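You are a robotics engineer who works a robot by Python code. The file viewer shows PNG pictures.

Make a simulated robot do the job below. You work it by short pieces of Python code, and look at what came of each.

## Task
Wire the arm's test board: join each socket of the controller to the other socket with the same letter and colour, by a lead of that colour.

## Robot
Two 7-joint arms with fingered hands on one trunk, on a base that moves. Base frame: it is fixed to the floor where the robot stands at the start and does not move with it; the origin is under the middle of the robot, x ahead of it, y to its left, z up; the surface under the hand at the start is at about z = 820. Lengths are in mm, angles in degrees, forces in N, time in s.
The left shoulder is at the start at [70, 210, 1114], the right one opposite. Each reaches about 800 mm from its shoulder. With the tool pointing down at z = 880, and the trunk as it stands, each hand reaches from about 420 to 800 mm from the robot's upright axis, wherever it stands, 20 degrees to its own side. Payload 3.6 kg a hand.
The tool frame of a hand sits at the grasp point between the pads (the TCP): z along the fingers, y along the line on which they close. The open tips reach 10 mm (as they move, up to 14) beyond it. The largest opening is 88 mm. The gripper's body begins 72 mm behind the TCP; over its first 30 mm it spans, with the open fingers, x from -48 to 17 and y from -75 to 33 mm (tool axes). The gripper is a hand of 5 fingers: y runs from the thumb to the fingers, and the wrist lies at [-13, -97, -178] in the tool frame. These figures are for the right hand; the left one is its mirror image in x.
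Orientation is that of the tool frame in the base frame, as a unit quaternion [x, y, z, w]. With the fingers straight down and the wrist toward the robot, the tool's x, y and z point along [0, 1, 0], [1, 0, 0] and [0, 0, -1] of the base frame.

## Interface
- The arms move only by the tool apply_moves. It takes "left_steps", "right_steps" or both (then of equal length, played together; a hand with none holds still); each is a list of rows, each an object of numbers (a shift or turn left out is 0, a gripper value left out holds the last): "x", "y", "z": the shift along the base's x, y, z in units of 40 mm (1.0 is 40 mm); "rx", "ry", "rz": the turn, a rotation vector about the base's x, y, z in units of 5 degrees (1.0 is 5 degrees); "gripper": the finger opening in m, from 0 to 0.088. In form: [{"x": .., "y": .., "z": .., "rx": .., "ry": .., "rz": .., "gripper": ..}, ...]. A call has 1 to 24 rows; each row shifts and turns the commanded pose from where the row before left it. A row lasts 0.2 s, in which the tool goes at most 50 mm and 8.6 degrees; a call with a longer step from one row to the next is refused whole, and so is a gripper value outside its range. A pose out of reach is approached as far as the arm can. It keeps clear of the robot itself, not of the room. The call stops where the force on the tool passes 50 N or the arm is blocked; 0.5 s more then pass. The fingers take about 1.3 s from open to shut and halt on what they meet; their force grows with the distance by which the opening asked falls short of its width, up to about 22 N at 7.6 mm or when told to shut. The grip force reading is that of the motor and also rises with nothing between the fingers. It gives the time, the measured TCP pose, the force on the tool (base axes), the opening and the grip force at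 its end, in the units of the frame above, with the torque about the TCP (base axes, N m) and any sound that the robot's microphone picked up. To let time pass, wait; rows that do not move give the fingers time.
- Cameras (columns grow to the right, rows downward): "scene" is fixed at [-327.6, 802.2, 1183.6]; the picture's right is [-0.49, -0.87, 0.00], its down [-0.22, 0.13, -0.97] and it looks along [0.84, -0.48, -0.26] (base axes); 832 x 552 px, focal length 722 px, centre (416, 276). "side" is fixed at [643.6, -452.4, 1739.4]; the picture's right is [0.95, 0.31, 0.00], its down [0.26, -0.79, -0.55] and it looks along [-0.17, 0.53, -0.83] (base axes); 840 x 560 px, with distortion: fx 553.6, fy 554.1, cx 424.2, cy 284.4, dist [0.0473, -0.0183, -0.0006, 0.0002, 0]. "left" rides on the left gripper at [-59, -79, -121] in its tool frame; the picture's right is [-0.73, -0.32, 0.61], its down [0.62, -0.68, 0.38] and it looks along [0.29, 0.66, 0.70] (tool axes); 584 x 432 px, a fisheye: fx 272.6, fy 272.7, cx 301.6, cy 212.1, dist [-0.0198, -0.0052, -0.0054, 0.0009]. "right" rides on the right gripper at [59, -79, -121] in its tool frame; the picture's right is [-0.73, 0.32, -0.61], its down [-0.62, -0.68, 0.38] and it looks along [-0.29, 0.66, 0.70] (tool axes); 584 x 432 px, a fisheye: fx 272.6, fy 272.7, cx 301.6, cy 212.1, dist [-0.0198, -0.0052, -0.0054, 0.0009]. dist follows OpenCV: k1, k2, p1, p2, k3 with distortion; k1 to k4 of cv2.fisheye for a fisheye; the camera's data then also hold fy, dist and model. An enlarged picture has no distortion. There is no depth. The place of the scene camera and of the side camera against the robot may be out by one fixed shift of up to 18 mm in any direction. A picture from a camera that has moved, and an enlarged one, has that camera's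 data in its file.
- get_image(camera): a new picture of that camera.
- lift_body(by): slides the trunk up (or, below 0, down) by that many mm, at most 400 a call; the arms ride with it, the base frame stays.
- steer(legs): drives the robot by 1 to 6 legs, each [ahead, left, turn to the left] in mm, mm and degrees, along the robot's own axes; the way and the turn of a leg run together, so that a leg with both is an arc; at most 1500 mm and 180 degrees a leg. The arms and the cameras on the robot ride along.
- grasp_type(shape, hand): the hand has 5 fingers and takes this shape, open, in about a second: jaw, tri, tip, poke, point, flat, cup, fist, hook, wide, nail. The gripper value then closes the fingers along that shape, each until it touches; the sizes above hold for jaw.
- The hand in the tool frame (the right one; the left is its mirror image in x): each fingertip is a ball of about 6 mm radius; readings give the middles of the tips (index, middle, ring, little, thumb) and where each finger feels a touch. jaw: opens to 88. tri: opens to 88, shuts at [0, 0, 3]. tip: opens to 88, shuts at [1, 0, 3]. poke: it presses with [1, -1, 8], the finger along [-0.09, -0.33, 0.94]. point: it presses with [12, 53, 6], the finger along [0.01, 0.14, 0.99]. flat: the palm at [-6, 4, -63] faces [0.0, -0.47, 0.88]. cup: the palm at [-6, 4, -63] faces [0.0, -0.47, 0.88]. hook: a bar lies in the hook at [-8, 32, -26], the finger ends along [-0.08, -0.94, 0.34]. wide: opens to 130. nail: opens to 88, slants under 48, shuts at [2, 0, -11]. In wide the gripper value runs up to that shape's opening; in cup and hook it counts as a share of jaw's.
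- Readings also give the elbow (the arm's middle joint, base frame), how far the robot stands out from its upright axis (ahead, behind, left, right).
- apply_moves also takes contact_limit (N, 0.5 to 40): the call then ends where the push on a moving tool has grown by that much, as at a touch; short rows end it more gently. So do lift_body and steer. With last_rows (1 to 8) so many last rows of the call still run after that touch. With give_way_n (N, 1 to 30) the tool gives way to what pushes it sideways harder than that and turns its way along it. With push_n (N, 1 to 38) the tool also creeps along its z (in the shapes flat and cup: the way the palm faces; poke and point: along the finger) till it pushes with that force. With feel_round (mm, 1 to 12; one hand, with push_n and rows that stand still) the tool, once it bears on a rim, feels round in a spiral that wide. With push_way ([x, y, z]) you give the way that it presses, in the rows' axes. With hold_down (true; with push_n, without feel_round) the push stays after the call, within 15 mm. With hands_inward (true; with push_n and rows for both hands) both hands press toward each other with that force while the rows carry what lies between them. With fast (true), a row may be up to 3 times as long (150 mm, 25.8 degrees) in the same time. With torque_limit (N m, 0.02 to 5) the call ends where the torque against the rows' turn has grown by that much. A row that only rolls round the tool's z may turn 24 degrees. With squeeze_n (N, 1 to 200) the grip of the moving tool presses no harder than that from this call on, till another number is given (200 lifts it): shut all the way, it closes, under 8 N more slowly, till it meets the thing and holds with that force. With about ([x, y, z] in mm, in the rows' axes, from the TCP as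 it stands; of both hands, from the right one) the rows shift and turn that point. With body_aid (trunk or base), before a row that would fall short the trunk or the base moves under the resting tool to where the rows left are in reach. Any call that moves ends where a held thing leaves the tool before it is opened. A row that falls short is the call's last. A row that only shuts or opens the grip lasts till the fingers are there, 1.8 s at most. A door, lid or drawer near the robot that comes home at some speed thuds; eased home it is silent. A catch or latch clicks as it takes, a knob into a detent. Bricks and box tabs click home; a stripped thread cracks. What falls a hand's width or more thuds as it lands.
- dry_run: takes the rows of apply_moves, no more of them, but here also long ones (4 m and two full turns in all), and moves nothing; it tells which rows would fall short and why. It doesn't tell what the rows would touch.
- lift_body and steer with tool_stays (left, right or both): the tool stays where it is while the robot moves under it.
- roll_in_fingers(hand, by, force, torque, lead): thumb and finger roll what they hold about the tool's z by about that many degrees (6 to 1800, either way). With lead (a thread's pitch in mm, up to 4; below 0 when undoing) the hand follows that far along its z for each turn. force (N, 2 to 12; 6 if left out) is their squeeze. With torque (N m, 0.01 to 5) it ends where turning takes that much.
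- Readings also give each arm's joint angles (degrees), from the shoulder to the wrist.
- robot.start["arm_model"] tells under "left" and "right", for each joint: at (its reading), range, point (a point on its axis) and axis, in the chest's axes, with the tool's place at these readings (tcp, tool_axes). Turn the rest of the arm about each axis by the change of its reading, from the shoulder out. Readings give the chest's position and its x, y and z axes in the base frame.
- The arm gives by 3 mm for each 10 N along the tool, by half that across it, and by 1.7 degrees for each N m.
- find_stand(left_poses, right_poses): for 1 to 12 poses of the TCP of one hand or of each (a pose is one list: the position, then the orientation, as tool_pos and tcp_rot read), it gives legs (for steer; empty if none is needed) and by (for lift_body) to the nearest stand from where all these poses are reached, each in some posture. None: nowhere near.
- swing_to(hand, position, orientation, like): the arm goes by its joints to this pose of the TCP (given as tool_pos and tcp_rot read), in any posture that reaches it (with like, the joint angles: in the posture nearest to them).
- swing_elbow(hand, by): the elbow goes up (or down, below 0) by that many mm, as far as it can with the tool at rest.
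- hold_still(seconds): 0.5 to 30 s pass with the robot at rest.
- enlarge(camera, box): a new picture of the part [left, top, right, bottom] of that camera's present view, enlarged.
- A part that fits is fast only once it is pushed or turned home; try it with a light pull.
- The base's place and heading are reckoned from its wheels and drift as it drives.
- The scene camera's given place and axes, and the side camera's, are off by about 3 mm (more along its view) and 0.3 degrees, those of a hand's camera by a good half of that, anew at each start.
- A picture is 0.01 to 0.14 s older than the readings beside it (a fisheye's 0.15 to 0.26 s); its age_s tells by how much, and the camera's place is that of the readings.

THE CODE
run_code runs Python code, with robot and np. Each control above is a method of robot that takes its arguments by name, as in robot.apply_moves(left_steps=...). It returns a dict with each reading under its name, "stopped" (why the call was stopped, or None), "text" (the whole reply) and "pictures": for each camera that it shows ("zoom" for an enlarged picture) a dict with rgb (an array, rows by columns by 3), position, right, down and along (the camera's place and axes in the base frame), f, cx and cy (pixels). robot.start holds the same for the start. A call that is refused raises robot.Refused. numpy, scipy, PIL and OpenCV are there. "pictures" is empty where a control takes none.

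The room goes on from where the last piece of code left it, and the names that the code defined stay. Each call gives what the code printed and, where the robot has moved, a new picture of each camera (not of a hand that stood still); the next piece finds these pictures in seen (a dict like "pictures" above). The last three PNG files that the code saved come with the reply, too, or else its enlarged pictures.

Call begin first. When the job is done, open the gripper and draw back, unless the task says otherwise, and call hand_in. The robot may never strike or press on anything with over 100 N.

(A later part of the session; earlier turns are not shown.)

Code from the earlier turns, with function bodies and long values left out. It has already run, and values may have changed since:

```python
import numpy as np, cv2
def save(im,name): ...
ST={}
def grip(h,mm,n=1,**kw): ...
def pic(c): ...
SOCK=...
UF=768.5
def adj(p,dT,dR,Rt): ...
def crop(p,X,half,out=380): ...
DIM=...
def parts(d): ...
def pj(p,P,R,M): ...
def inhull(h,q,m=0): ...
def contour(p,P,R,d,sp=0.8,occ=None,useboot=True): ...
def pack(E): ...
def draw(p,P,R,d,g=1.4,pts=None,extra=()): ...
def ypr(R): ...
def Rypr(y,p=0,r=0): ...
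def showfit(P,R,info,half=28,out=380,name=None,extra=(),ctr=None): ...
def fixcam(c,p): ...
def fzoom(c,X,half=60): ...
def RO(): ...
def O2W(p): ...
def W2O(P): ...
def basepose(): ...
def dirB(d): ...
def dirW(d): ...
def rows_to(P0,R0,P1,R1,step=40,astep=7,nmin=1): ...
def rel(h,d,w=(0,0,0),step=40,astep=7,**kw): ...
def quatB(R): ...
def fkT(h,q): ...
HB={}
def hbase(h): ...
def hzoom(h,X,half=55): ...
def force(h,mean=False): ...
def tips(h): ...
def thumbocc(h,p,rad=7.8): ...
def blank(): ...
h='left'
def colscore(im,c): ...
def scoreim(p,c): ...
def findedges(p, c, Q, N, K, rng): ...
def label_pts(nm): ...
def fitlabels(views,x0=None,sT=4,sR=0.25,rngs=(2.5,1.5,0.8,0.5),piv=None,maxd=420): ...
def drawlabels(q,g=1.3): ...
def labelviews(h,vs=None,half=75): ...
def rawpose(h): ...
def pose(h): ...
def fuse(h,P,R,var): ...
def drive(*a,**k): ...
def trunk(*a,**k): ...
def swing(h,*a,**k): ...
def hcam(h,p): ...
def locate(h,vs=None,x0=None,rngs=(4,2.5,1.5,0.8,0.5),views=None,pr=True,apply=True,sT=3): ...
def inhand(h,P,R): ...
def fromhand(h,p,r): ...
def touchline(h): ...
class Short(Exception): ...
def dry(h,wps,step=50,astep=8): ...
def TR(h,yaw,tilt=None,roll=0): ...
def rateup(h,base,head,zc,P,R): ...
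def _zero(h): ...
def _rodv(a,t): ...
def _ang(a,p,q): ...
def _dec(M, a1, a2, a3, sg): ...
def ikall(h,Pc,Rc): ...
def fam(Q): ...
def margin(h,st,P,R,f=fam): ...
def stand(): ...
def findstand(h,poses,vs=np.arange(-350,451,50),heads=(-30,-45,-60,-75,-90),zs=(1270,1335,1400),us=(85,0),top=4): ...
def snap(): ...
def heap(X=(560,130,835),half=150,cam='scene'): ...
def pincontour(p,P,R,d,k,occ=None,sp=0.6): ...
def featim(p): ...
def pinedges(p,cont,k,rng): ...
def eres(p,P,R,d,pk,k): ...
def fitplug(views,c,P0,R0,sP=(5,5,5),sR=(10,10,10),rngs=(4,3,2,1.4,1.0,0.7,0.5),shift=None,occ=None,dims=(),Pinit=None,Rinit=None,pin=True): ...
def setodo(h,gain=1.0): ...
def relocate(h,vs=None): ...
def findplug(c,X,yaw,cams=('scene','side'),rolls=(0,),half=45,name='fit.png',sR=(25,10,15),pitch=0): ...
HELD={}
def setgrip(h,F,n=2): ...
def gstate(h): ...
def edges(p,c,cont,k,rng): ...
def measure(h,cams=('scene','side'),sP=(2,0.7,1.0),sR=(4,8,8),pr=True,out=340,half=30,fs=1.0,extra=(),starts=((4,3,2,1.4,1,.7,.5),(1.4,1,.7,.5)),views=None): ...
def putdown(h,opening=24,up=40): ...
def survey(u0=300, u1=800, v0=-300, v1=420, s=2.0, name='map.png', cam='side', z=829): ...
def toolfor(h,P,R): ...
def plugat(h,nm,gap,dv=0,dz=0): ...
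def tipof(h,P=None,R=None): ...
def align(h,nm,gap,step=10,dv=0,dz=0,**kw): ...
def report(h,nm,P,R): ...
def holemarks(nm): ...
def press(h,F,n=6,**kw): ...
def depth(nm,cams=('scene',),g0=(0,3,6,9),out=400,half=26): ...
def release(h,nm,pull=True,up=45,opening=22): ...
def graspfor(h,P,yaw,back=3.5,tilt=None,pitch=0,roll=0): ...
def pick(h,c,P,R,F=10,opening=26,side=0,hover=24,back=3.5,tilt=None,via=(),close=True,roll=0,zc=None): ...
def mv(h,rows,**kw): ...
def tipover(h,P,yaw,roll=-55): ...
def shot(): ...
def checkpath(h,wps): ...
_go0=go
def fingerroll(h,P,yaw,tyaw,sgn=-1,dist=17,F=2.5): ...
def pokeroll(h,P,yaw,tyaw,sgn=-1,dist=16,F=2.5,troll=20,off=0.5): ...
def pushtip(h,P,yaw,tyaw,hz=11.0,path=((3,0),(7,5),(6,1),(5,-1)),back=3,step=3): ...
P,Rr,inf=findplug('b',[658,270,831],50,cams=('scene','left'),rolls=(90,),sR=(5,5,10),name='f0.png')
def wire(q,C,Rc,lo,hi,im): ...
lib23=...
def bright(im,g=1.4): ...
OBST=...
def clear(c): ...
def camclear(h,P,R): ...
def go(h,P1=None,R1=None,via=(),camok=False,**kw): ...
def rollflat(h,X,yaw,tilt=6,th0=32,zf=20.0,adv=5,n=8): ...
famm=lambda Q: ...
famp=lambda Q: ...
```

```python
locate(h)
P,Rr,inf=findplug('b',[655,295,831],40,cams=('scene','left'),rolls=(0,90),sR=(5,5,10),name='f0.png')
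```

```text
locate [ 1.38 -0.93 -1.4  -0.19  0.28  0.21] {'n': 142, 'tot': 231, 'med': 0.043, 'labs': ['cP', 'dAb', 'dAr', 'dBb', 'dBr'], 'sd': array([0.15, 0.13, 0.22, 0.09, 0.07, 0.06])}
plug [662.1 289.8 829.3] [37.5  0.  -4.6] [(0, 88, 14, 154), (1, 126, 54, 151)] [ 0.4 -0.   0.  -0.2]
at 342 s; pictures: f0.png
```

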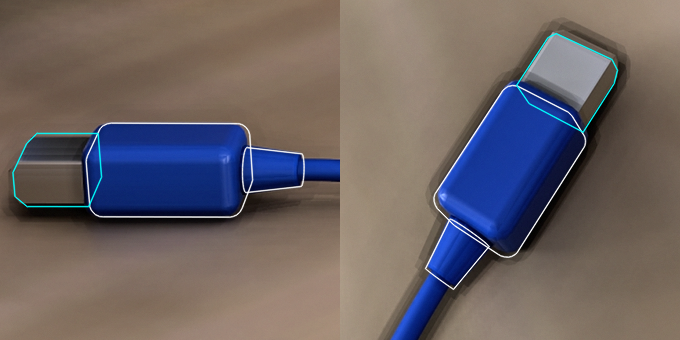

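```python
lib24=r'''
def unwind(h,z=990,u=620):
    q=np.array(ST[h+'_joint angles'])
    if q[4]<45 and q[6]>-125: return
    P,R=pose(h); go(h,[min(P[0],u),P[1],z],R,q=True); q=np.array(ST[h+'_joint angles'])
    if q[4]<30: return
    q1=q.copy(); q1[4]-=180; q1[5]*=-1; q1[6]+=180
    print('unwind from',q.round(0)); P,R=pose(h)
    try: swing(h,P,R,like=q1)
    except robot.Refused as e: print('refused',e)
'''
open('/workdir/lib24.py','w').write(lib24); exec(lib24)
unwind(h)
pick(h,'b',P,Rypr(ypr(Rr)[0]),F=12,via=[([640,280,900],TR(h,30))])
rel(h,[0,0,15],step=5)
nm='dBb'
go(h,[680,268,870],TR(h,0),step=12,astep=5)
locate(h); P,Rr,i0=measure(h,cams=('scene',),out=400)
align(h,nm,30); locate(h)
P,Rr,i1=measure(h,cams=('scene',),out=400,extra=holemarks(nm)); report(h,nm,P,Rr)
save(np.vstack([i0['im'],i1['im']]),'held.png')
```

```text
unwind from [  61.   35.  115.  110.  115.   53. -161.]
swing left None [620.1 288.7 989.3] [ 62  35 116 110 -66 -52  19]
hover fit [0.2 0.3 0.1] [36.9  0.2 -1.4] [(0, 95, 56, 129)]
STOPPED: stopped in row 7 (left hand): touch
touch z 835.0 ['left_touch: [-, [10.5, 17.0, 9.5], -, -, -]']
low fit [ 0.6 -2.6  0.6] [(0, 101, 56, 136)]
t 355.5 w 9.5 F 11.9 [[-8.4, 9.4, 3.4], [6.8, 9.8, 2.7], [0.1, -12.3, 1.6]] ['[[-6.7, 7.3, 2.3], [7.3, 7.3, 2.4], -, -, [0.0, -7.2, 1.5]]']
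go left [680.2 268.1 870.7] err [-0.2 -0.1 -0.7] [-0.  0.  0.] q [ 51  33 129  88 -60 -38  24] F [-0.9  0.3  0.2]
locate [ 0.66  0.66 -1.78 -0.22 -0.03  0.97] {'n': 122, 'tot': 229, 'med': 0.071, 'labs': ['cAr', 'cP', 'dAb', 'dAr', 'dBb', 'dBr'], 'sd': array([0.06, 0.15, 0.17, 0.11, 0.1 , 0.04])}
held [684.1 268.1 863.5] [-1.5  0.5 -3.8] | in hand [ 3.2 -0.7 -5.5] [-2.5  0.4 -3.6] [(0, 99, 53, 119), (1, 58, 11, 124)] sd [0.1 0.3 0.5 1.4 0.3 0.3] [0.3 0.1]
locate [ 1.03 -0.26 -0.42  0.01 -0.06 -0.65] {'n': 115, 'tot': 252, 'med': 0.049, 'labs': ['cAr', 'cBr', 'cP', 'dAb', 'dAr', 'dBb', 'dBr'], 'sd': array([0.05, 0.07, 0.34, 0.14, 0.07, 0.03])}
held [713.  267.9 864. ] [-0.3 -0.1 -0.7] | in hand [ 3.4 -0.8 -5.3] [-1.9  0.2 -4.4] [(0, 76, 35, 119), (1, 61, 22, 124)] sd [0.1 0.3 0.5 1.4 0.3 0.3] [-0.5 -0.1]
   tip - socket [-28.83  -0.57  -0.09] ypr [-0.3 -0.1 -0.7]
at 360 s; pictures: scene, left, side, fit.png, held.png
```

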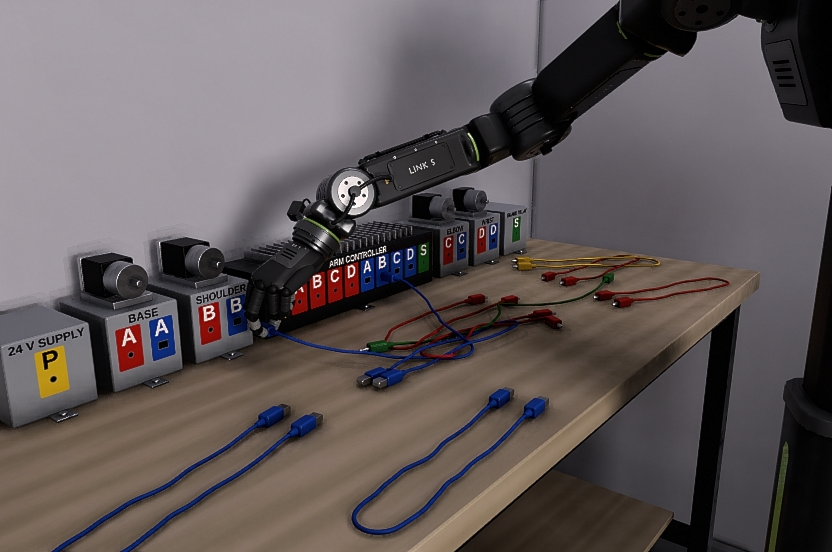

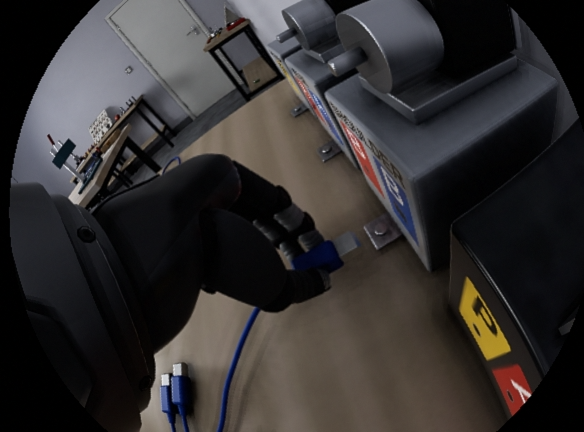

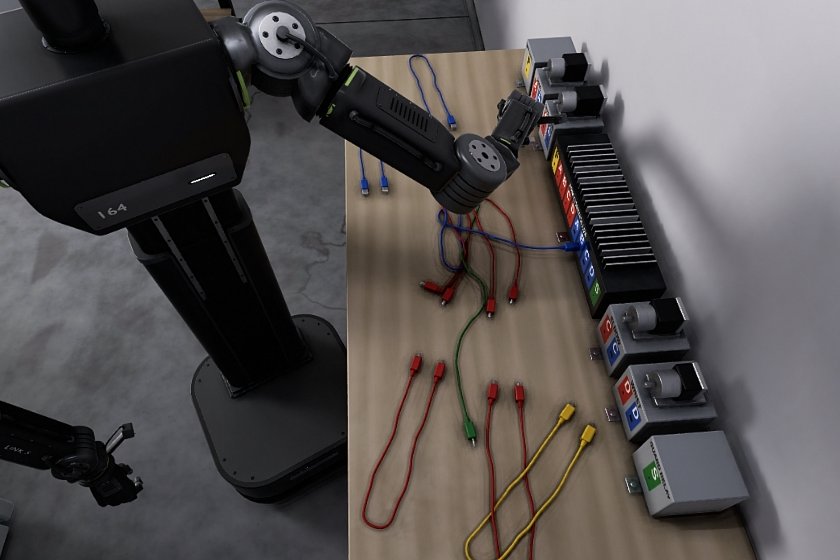

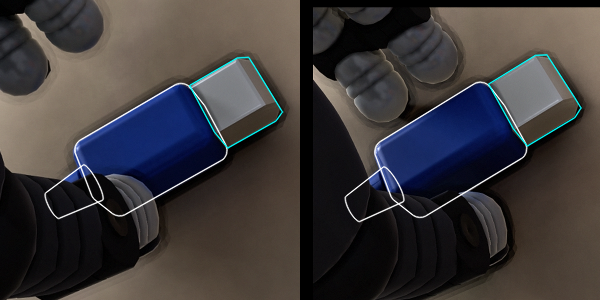

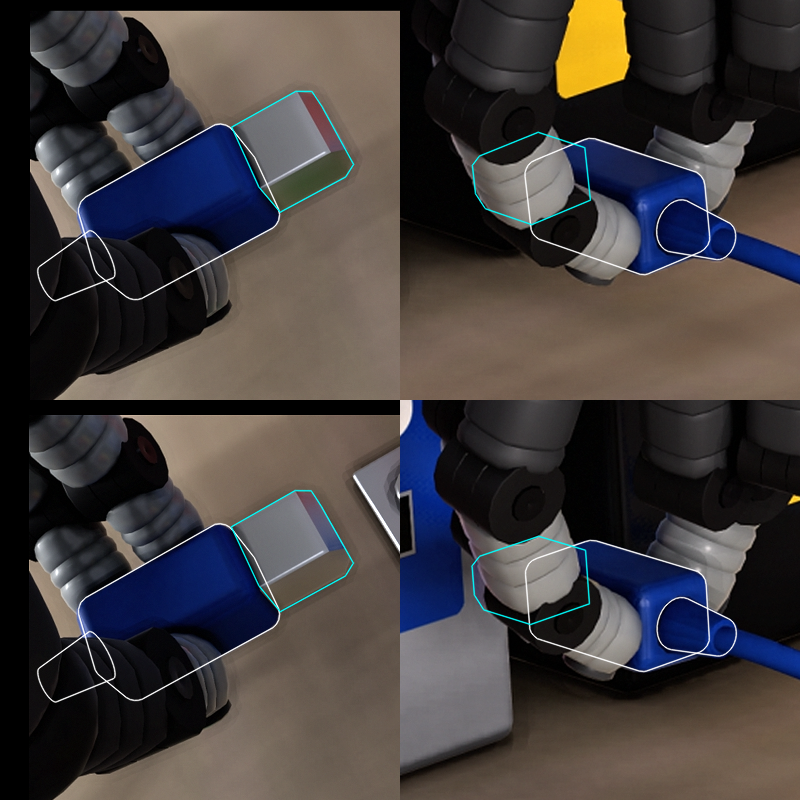

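```python
lib25=r'''
def enter(h,nm,lim=5.5,dv=0,dz=0):
    d=DIM[SOCK[nm][1]]
    align(h,nm,3,step=6,contact_limit=3,dv=dv,dz=dz,camok=True)
    P,R,i2=measure(h,cams=('scene',),out=300,extra=holemarks(nm)); report(h,nm,P,R)
    P0=pose(h)[0]; r=rel(h,[3+d['Lp']-1,0,0],step=0.8,contact_limit=lim)
    print('moved',(pose(h)[0]-P0).round(1),'F',force(h).round(1))
    P,R,i3=measure(h,cams=('scene',),out=300,extra=holemarks(nm),fs=2,sP=(4,.7,1)); report(h,nm,P,R)
    g,im=depth(nm,g0=np.arange(d['Lp']+1,0,-3),out=300)
    save(np.hstack([i2['im'],i3['im'],im]),'held.png'); return g
def seat(h,nm,g,F=21,maxn=9,cams=('scene',)):
    ims=[]; setgrip(h,F); snapped=False
    for i in range(maxn):
        ahead=(UF-g-DIM['b']['L']/2)-pose(h)[0][0]
        if ahead<0.8:
            print('regrip, plug centre ahead by',ahead.round(1))
            f=-force(h)[0]; rel(h,[-max(0,f)*0.25,0,0]); grip(h,21,n=2); g,im=depth(nm,cams=cams,g0=(g,max(g-2,0),g+2),out=300)
            locx=(UF-g-DIM['b']['L']/2)-4.5-pose(h)[0][0]; rel(h,[locx,0,0],step=3); setgrip(h,F)
        r=rel(h,[3,0,0],step=0.75,contact_limit=12); snapped='snap' in r['text'] or 'click' in r['text']
        f=force(h); g,im=depth(nm,cams=cams,g0=(max(g-2,0),g,0),out=300); ims.append(im); print('   F',f.round(1),'tcp u',pose(h)[0][0].round(1))
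        if snapped or f[0]<-21 or (g<0.5 and f[0]<-10): break
    save(np.hstack(ims[-4:]),'seat.png'); gstate(h); return g,snapped
'''
open('/workdir/lib25.py','w').write(lib25); exec(lib25)
g=enter(h,nm)
```

```text
held [738.5 268.3 864.2] [0.4 1.3 0.2] | in hand [ 3.2 -0.9 -5.2] [-1.3  1.4 -4.2] [(0, 92, 55, 118), (1, 59, 24, 123)] sd [0.1 0.3 0.5 1.5 0.3 0.3] [-1.3 -0.2]
   tip - socket [-3.31  0.18  0.78] ypr [0.4 1.3 0.2]
STOPPED: stopped in row 17 (left hand): touch
moved [7.8 0.6 0.8] F [-1.3  1.2  0.1]
held [745.4 268.9 865.1] [-2.2  3.5  0.7] | in hand [ 2.4 -0.8 -5.2] [-3.5  3.8 -3.6] [(0, 46, 9, 80), (1, 32, 9, 87)] sd [0.3 0.4 0.6 1.8 0.4 0.4] [ 0.2 -0.3]
   tip - socket [ 3.56 -0.39  2.72] ypr [-2.2  3.5  0.7]
dBb gap 8.06 off [-0.  0.] [-0.4  1.2 -0.9] [(0, 36, 0, 71)]
at 366 s; pictures: scene, left, side, held.png
```

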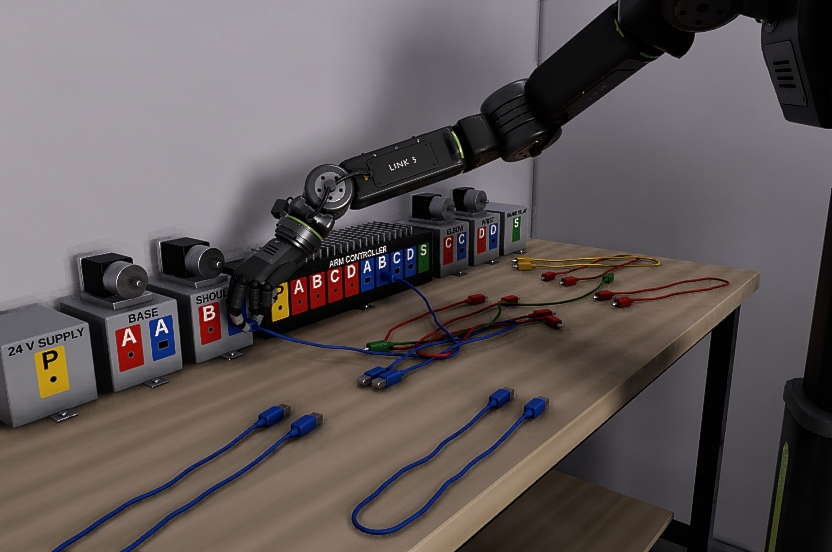

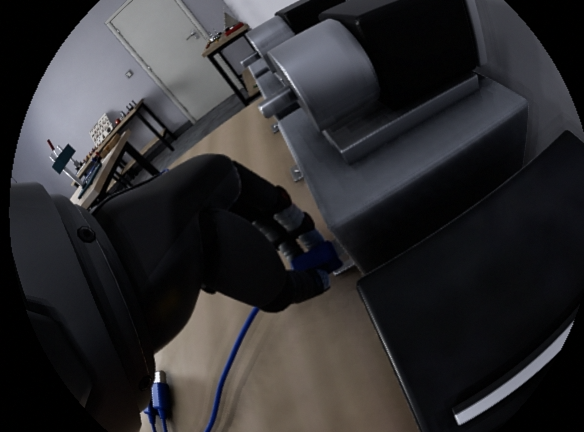

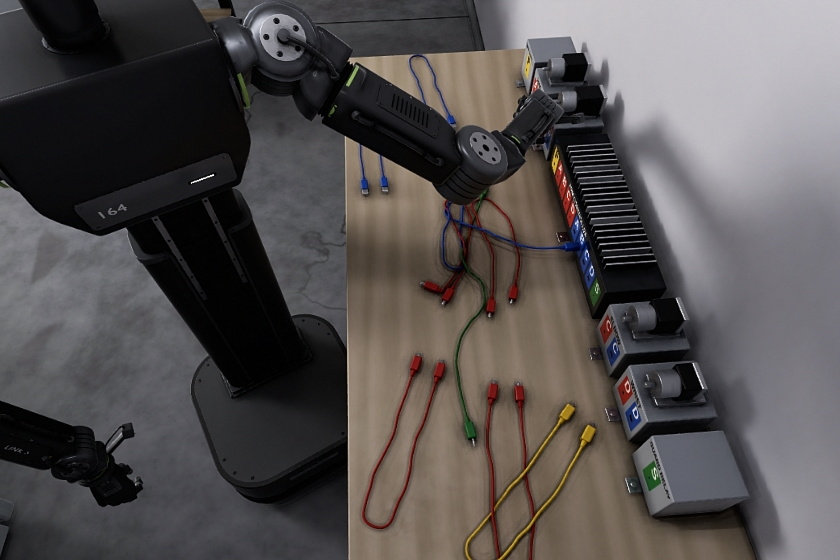

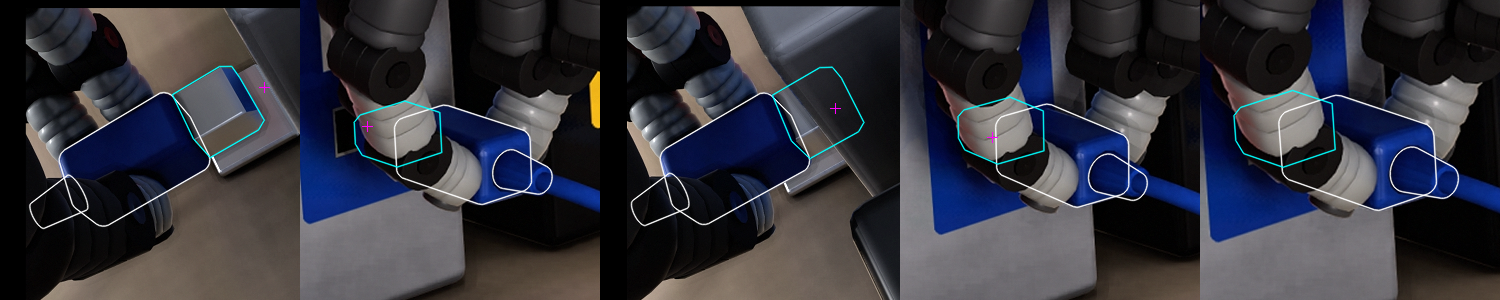

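```python
g,sn=seat(h,nm,8.5)
```

```text
dBb gap 6.1 off [ 0.  -0.1] [-0.6  1.3 -0.8] [(0, 36, 0, 71)]
   F [-4.1  2.7 -0.5] tcp u 745.1
dBb gap 7.38 off [-0.3  0.6] [ 0.9 -1.7  0. ] [(0, 21, 0, 70)]
   F [-7.7 -1.9  0. ] tcp u 748.0
regrip, plug centre ahead by -0.5
dBb gap 7.72 off [-0.1  0.2] [ 0.2 -0.1 -0.8] [(0, 34, 0, 70)]
dBb gap 6.74 off [-0.2  0.4] [ 0.2 -0.2 -0.9] [(0, 28, 0, 71)]
   F [-4.3  0.1  1. ] tcp u 745.7
dBb gap 4.8 off [-0.2  0.3] [ 0.5 -0.7 -0.6] [(0, 26, 0, 70)]
   F [-10.6   1.1  -0.2] tcp u 748.2
dBb gap 4.34 off [-0.3  0.5] [ 1.  -2.   0.4] [(0, 20, 0, 69)]
   F [-12.3  -0.9   1. ] tcp u 750.7
regrip, plug centre ahead by -0.3
dBb gap 5.2 off [-0.2  0.3] [ 0.7 -1.2 -0.2] [(0, 22, 0, 70)]
dBb gap 3.65 off [ 0.  -0.1] [-0.4  0.9 -1. ] [(0, 25, 0, 71)]
   F [-2.3 -2.1 -0.1] tcp u 748.4
dBb gap 2.99 off [ 0. -0.] [-0.1  0.5 -0.9] [(0, 25, 0, 71)]
   F [-6.7 -0.7  0.3] tcp u 751.1
regrip, plug centre ahead by 0.7
dBb gap 3.2 off [ 0.1 -0.1] [ 0.   0.3 -0.6] [(0, 28, 0, 71)]
dBb gap 3.38 off [-0.  0.] [-0.   0.2 -0.8] [(0, 24, 0, 71)]
   F [-2.1 -0.7  0.8] tcp u 750.4
dBb gap 2.27 off [-0.2  0.3] [ 0.7 -1.4 -0.1] [(0, 20, 0, 69)]
   F [-7.5 -1.3 -0.4] tcp u 753.2
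t 392.9 w 9.9 F 21.2 [[-5.3, 10.1, 3.8], [9.1, 9.7, 2.8], [1.9, -11.9, 2.1]] ['[[-4.8, 6.7, 2.7], [8.3, 6.1, 3.2], -, -, [2.4, -8.1, 1.8]]']
at 393 s; pictures: scene, left, side, seat.png
```

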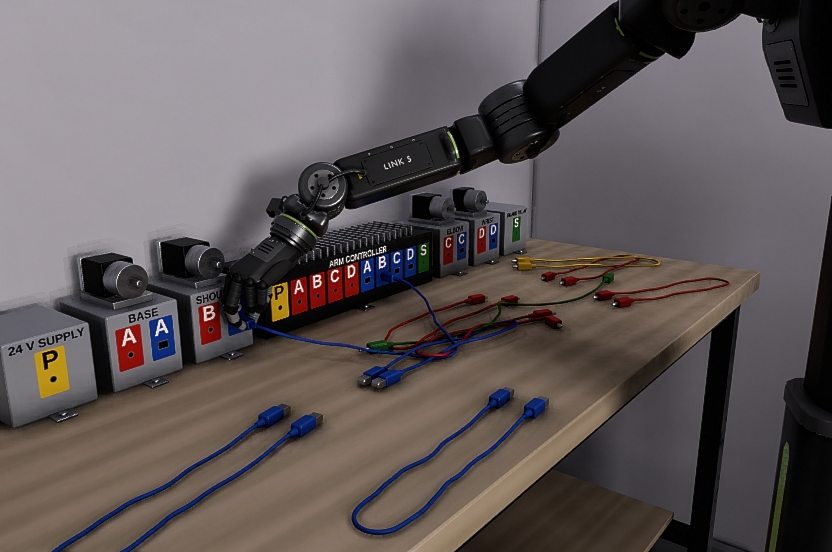

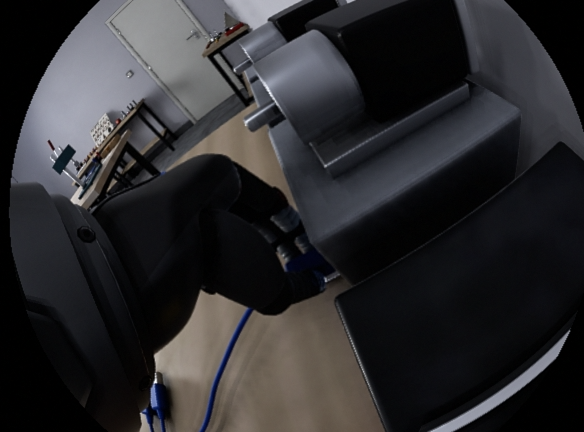

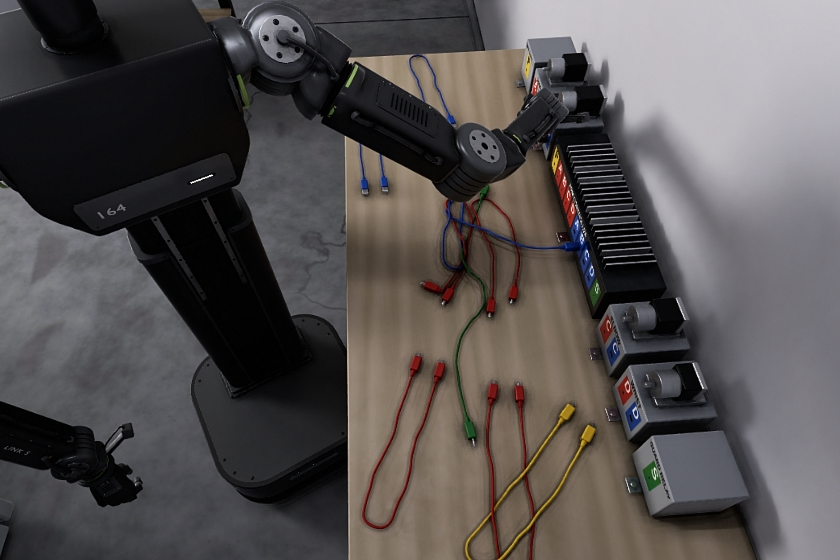

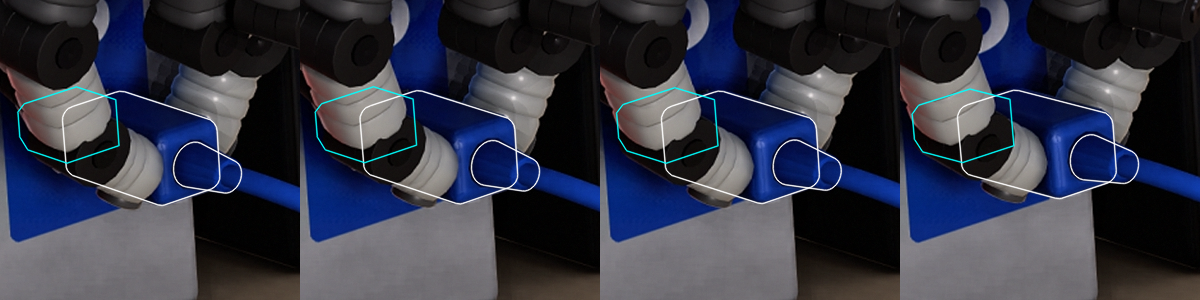

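```python
import subprocess
print(subprocess.run("cd /workdir; ls -la; for i in 0 1 2 3 4 5 6 7 8 9; do echo \"#### lib$i\"; cat lib$i.py; done",shell=True,capture_output=True,text=True).stdout[-15000:])
```

```text
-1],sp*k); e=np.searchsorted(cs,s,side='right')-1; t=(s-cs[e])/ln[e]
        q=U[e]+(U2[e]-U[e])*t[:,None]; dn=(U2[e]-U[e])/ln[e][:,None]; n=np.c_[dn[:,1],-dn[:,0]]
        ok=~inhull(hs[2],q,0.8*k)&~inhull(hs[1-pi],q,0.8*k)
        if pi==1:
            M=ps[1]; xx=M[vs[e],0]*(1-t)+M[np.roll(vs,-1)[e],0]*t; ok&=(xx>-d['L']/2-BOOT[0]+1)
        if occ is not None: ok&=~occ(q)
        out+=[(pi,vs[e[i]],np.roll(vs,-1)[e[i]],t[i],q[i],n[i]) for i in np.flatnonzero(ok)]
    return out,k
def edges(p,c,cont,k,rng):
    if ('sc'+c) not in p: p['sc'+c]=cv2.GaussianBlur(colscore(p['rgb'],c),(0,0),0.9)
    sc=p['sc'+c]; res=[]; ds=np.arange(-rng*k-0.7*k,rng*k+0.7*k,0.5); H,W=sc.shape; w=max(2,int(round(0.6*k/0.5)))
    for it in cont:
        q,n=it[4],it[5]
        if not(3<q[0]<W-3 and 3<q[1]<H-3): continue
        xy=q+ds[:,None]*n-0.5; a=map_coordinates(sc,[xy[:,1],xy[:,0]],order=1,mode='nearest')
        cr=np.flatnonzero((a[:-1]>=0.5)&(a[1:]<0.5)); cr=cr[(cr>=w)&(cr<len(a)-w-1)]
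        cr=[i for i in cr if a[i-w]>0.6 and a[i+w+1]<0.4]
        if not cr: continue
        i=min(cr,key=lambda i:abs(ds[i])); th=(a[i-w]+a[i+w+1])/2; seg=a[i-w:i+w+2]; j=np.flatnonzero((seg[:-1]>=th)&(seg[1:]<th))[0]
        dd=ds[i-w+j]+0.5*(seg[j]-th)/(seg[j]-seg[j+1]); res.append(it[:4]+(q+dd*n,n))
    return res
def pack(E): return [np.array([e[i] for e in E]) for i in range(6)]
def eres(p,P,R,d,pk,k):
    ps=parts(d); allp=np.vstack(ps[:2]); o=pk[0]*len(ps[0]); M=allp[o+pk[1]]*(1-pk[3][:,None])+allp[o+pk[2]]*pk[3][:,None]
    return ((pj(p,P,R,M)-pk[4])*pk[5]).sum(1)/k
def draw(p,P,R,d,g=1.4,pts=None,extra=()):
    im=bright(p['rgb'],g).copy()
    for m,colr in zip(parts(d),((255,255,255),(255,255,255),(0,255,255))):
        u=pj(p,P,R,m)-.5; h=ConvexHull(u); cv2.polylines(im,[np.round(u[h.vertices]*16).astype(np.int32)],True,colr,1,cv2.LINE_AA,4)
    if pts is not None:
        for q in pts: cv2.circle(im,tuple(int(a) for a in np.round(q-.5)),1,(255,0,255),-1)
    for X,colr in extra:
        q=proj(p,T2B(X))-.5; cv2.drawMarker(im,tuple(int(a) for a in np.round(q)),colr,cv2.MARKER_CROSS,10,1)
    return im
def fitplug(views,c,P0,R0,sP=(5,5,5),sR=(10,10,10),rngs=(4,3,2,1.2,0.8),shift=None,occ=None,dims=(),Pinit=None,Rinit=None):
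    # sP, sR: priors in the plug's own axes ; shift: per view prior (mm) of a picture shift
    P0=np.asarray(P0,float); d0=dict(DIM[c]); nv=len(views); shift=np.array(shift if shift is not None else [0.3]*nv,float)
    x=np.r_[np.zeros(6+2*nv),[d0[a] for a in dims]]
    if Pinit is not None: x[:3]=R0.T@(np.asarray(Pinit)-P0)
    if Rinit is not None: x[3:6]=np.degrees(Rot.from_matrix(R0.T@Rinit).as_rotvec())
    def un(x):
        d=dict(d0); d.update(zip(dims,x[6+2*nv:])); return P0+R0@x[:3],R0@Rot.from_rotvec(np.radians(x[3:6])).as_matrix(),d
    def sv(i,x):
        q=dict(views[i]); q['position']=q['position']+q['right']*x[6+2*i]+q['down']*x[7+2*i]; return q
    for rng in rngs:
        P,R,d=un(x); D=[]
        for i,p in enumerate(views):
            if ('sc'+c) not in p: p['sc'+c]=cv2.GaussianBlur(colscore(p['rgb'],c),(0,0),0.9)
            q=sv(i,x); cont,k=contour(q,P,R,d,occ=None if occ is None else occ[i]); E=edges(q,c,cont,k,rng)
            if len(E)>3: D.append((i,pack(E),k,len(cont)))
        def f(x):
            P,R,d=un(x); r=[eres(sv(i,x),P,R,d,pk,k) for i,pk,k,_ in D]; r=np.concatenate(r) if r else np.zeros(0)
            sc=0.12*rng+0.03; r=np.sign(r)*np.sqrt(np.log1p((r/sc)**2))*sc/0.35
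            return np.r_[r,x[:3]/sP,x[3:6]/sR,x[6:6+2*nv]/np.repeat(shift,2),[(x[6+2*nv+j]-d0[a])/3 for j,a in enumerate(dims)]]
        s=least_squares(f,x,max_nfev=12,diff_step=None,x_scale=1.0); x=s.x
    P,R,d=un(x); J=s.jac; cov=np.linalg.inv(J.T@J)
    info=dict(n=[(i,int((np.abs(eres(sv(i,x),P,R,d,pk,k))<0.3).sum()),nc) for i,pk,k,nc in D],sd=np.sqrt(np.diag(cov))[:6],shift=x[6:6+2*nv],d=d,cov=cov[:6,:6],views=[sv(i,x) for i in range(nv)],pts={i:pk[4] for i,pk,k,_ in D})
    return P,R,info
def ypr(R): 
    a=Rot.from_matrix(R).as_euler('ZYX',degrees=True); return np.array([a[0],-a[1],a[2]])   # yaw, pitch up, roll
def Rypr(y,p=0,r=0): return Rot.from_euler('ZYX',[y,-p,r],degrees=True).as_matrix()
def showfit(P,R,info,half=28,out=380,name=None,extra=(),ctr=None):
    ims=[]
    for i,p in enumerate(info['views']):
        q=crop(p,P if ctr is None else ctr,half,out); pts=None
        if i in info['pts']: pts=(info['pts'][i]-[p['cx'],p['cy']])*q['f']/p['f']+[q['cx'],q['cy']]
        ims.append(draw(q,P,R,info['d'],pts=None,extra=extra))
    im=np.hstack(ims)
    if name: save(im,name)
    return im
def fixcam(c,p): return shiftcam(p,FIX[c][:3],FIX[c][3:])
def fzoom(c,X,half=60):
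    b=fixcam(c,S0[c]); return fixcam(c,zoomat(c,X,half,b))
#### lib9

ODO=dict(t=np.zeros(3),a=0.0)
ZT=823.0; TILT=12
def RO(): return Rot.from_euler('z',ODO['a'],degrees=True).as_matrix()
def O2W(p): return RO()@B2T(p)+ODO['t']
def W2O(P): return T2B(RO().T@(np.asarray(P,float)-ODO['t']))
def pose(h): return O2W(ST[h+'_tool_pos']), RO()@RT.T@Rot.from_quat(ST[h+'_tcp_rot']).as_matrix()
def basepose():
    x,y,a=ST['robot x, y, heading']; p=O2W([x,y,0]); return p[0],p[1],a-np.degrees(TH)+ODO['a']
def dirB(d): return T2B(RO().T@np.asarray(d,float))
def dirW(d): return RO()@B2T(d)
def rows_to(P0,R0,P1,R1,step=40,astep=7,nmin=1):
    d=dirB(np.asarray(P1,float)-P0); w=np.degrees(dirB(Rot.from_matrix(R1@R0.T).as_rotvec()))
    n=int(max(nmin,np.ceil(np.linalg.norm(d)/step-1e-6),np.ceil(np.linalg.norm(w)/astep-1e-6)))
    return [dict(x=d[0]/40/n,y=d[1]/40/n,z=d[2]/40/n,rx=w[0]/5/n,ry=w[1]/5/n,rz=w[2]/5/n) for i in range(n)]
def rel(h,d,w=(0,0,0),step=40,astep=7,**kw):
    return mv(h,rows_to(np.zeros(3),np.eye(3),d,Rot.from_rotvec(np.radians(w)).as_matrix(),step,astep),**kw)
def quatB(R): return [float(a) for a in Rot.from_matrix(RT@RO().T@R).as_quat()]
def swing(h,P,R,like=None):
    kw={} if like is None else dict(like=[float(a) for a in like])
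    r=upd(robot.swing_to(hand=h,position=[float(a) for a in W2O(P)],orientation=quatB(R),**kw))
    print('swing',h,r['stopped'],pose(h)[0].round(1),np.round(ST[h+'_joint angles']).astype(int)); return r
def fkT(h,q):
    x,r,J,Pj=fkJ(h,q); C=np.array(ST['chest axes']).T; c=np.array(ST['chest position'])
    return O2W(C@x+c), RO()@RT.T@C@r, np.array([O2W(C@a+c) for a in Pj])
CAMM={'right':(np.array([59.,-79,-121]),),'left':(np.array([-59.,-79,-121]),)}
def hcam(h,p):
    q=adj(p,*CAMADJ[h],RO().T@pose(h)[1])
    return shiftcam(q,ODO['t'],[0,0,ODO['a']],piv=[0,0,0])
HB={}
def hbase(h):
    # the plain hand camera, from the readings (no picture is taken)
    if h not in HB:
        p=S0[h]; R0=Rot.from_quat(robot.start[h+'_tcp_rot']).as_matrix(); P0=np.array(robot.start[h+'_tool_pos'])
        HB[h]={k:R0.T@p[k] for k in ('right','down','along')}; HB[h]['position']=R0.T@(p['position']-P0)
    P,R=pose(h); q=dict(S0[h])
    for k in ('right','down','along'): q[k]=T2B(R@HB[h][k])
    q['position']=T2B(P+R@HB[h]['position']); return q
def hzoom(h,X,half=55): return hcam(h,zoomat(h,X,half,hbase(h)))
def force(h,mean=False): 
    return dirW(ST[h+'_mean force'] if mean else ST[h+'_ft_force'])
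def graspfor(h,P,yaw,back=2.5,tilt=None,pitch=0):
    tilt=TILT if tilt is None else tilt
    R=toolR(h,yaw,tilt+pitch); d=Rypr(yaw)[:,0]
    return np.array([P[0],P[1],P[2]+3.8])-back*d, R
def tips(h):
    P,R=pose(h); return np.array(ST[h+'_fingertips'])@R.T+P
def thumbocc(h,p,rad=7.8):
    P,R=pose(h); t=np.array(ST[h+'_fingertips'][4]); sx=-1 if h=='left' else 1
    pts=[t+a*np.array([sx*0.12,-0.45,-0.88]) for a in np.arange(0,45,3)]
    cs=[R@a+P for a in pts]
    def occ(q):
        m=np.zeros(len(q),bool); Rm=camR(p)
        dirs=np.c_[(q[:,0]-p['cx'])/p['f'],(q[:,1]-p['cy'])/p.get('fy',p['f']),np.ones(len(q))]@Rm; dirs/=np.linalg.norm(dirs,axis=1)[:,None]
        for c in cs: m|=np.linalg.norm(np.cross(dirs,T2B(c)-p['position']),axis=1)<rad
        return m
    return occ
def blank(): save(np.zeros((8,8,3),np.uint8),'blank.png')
at 393 s; pictures: none, as the robot has not moved
```

```python
print(subprocess.run("cd /workdir; ls -la *.py; for i in 10 11 12 13 14 15 ; do echo \"#### lib$i\"; cat lib$i.py; done",shell=True,capture_output=True,text=True).stdout[:15500])
```

```text
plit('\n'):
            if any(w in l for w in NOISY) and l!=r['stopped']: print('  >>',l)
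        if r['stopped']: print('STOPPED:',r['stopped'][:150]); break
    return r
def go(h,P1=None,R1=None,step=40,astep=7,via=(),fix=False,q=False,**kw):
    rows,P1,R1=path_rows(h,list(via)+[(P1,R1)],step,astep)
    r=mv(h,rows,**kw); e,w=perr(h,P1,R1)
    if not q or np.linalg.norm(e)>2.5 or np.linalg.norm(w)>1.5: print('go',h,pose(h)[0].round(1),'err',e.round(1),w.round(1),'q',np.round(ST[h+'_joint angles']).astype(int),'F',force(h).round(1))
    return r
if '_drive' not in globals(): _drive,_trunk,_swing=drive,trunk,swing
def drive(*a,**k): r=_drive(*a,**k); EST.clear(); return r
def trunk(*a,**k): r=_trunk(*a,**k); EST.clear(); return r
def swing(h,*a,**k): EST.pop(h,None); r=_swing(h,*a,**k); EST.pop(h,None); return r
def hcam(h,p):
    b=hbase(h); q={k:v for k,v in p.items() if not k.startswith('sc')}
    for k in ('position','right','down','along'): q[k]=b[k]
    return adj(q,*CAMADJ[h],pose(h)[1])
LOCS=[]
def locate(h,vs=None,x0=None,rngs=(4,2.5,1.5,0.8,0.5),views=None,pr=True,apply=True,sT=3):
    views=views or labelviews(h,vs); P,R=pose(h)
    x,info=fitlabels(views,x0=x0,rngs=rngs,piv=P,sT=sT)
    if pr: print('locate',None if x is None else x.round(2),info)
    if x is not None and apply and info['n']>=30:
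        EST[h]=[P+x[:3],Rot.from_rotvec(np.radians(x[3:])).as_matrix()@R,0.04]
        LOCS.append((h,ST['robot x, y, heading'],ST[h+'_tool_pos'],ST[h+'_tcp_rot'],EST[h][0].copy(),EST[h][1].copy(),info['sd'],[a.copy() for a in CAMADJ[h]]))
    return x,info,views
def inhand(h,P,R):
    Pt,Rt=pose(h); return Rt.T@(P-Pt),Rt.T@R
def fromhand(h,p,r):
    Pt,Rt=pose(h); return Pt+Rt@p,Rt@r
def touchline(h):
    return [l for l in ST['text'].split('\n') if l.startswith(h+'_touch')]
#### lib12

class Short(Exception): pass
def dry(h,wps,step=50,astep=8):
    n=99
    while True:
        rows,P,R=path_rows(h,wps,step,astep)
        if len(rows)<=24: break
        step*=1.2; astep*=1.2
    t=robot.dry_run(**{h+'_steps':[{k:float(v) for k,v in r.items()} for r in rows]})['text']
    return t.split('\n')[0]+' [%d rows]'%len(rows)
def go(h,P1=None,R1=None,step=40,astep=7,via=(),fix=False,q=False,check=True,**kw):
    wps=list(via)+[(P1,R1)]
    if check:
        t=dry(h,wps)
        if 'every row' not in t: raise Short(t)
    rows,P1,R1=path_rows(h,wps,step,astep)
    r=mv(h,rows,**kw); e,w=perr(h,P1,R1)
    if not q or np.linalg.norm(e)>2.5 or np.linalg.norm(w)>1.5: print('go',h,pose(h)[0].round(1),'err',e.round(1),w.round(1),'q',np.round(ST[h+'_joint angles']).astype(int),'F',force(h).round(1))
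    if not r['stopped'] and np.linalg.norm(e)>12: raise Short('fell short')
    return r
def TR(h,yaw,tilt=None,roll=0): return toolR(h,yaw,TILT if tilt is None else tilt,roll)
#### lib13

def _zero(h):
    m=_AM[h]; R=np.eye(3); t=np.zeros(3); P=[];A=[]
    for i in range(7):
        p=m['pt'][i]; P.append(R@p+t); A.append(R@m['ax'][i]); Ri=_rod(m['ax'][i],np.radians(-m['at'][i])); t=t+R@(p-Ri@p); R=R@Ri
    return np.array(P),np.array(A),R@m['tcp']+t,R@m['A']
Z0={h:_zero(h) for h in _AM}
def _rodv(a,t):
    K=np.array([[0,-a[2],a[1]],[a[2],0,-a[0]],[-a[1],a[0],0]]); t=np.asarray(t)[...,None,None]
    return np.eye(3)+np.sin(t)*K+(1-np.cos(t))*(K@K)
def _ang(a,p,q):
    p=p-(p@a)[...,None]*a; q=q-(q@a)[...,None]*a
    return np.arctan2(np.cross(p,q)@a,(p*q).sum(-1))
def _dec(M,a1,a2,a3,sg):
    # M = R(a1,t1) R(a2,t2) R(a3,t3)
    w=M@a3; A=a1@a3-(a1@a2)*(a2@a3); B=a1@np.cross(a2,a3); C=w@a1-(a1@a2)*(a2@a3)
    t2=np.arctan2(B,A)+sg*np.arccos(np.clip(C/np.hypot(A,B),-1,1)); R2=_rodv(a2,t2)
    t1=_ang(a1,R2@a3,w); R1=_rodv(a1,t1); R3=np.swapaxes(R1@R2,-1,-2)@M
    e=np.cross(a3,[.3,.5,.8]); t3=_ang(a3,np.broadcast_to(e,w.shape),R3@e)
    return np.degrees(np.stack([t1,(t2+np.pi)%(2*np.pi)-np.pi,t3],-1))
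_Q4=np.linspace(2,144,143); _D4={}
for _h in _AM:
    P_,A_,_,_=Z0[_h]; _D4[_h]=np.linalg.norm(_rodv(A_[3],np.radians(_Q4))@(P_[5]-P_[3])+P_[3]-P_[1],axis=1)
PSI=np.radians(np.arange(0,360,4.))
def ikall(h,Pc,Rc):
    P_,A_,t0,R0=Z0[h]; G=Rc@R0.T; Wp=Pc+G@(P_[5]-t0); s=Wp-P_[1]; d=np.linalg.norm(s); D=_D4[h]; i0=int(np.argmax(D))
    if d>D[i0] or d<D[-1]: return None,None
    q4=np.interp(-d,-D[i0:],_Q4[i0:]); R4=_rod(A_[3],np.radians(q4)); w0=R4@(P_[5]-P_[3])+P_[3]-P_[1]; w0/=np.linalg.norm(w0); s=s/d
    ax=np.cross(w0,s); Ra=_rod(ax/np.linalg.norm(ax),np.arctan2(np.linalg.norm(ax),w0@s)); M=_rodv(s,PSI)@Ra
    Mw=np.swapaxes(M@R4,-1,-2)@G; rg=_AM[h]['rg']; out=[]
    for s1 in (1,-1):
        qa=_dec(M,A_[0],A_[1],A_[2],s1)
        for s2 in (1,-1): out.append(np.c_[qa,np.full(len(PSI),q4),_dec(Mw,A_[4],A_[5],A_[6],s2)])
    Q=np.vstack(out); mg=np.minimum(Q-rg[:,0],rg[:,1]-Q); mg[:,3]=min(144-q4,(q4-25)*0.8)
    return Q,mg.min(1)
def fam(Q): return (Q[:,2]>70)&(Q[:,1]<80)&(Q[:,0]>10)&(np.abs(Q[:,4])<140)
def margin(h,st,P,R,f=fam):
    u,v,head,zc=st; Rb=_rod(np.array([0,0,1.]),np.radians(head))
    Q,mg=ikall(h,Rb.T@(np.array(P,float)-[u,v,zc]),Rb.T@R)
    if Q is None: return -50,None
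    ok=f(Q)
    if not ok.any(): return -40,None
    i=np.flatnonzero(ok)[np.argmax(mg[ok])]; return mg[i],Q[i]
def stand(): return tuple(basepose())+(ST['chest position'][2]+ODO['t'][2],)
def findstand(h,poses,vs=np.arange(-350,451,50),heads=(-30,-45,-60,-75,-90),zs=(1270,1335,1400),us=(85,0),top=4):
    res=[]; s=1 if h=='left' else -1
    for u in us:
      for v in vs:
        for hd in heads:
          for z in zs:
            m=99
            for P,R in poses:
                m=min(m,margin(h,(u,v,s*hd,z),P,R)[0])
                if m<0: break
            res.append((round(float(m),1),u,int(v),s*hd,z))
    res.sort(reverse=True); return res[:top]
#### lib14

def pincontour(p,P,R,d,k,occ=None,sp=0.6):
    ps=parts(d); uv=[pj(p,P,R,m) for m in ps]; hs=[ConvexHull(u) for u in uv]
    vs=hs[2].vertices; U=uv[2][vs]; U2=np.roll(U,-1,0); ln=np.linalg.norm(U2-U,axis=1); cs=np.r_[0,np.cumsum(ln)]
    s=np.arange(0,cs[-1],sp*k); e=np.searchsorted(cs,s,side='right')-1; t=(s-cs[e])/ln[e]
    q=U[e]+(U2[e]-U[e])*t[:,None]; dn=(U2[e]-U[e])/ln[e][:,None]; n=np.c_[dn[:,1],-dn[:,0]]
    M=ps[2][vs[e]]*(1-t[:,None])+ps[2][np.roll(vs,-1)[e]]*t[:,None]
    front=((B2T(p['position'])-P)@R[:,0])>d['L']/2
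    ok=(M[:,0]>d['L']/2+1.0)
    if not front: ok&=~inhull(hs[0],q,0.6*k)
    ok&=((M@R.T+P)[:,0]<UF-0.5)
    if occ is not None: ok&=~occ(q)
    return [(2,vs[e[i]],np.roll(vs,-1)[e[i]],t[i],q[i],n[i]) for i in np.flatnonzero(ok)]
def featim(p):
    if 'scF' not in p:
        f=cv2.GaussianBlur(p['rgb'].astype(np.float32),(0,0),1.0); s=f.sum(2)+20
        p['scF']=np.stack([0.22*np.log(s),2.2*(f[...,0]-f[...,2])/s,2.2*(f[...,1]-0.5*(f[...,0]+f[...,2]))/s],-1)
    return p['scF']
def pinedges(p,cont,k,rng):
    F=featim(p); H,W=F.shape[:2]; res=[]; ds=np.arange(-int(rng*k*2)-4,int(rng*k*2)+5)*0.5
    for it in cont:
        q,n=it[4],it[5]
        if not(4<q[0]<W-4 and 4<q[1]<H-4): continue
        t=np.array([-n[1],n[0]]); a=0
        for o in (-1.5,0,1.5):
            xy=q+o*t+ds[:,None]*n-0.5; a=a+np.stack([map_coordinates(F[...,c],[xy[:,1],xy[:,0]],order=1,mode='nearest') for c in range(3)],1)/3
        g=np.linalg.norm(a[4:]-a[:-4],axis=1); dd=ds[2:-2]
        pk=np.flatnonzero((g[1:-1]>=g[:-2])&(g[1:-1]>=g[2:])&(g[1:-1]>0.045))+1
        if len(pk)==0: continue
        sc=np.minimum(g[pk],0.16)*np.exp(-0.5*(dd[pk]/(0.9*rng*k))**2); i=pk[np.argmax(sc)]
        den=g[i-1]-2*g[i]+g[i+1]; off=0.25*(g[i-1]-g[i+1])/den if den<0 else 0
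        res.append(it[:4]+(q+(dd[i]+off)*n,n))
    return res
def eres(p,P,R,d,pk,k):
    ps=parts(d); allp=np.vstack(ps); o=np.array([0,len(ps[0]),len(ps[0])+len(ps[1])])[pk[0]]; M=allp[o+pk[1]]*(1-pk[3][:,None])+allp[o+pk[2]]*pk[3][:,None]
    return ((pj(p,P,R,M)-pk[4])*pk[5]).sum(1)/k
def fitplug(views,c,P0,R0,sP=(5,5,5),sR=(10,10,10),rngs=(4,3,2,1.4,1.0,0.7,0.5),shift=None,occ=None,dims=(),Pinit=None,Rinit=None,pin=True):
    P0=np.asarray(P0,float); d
at 393 s; pictures: none, as the robot has not moved
```

```python
print(subprocess.run("cd /workdir; for i in 16 17 18 19 20; do echo \"#### lib$i\"; cat lib$i.py; done",shell=True,capture_output=True,text=True).stdout[:15500])
```

```text
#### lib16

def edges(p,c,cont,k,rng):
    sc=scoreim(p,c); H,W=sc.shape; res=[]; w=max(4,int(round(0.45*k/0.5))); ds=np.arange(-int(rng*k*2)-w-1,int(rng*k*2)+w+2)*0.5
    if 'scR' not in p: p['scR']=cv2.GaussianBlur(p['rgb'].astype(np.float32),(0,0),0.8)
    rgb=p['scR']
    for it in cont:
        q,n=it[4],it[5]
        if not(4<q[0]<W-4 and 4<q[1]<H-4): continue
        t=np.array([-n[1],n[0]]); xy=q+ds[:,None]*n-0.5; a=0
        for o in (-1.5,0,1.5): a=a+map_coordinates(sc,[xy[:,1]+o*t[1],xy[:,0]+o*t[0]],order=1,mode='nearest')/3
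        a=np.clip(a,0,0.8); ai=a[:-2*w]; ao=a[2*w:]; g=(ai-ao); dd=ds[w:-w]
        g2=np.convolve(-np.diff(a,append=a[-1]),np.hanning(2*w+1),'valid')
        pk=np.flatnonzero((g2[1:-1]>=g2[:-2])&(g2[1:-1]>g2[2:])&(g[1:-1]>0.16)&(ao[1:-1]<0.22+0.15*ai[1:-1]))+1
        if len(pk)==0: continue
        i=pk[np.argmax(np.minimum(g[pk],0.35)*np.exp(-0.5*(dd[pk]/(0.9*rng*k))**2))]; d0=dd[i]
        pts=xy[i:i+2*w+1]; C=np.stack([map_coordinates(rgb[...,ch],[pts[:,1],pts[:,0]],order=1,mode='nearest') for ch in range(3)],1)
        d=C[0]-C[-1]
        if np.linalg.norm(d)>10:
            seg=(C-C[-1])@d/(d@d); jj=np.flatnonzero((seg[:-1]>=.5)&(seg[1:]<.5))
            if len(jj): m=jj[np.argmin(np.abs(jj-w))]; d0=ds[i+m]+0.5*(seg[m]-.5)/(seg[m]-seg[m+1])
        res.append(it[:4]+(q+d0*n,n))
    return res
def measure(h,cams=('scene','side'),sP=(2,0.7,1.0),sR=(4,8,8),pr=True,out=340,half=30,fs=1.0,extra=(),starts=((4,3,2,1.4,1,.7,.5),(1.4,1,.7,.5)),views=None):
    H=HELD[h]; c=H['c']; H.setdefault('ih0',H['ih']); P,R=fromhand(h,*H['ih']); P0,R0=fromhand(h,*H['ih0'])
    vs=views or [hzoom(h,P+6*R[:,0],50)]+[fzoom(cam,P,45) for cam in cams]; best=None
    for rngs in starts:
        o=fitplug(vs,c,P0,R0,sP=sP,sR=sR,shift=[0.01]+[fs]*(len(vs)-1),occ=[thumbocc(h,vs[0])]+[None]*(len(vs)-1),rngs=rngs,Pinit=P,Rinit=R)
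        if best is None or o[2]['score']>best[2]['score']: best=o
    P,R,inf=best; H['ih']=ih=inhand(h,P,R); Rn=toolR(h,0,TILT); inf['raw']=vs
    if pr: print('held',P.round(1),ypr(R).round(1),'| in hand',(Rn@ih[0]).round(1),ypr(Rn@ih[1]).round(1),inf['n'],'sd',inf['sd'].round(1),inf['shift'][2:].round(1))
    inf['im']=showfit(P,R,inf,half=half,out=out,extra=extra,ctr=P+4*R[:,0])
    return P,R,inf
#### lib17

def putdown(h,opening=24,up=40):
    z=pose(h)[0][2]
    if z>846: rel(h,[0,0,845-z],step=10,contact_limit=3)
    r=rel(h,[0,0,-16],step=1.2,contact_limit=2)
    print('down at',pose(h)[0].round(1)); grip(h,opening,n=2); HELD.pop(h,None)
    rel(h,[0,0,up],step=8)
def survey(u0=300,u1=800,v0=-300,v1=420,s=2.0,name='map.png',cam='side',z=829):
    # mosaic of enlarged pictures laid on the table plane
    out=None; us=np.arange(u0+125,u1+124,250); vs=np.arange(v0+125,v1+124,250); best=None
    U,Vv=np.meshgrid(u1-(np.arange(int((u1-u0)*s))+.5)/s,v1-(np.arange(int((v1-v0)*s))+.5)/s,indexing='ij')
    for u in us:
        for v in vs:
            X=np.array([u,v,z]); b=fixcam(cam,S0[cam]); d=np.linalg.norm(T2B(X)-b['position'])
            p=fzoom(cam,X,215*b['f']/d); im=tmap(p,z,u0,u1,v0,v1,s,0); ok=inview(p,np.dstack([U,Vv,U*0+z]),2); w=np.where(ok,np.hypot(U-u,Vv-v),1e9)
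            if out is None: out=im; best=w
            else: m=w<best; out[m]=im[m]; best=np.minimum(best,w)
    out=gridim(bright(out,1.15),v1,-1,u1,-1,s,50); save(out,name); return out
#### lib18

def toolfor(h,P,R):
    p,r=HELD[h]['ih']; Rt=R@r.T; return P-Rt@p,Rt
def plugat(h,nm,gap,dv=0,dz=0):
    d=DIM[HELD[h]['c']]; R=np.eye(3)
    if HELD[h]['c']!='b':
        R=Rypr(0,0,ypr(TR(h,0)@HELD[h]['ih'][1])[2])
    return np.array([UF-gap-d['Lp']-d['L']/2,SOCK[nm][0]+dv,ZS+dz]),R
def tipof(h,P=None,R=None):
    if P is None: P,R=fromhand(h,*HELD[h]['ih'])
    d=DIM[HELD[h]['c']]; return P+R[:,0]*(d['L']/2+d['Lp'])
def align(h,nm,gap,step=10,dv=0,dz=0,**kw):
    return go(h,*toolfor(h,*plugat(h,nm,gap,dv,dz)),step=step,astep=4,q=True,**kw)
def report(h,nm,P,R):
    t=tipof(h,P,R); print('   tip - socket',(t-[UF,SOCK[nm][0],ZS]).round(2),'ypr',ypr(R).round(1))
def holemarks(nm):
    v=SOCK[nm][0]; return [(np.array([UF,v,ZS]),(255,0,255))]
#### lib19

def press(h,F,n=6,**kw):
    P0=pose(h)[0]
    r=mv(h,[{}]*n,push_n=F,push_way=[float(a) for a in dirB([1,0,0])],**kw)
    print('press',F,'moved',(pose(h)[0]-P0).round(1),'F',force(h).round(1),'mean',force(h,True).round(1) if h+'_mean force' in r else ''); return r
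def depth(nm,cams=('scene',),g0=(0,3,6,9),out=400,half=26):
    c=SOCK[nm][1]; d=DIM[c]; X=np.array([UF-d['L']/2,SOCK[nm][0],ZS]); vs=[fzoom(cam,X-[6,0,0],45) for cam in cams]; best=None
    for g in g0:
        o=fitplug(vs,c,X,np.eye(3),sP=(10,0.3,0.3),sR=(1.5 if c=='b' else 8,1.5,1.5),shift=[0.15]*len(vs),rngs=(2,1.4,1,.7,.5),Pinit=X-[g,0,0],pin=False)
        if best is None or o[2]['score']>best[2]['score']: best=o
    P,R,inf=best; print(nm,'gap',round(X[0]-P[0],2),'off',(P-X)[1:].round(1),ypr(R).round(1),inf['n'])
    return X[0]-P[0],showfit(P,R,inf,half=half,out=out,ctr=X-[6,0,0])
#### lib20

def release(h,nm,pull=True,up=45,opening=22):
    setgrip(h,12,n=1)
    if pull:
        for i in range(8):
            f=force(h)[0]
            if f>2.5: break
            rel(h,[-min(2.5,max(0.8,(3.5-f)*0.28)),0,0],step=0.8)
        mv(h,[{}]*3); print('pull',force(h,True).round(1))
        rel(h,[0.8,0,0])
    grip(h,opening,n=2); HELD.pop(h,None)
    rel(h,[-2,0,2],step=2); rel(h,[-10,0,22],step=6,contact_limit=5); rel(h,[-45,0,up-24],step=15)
at 393 s; pictures: none, as the robot has not moved
```

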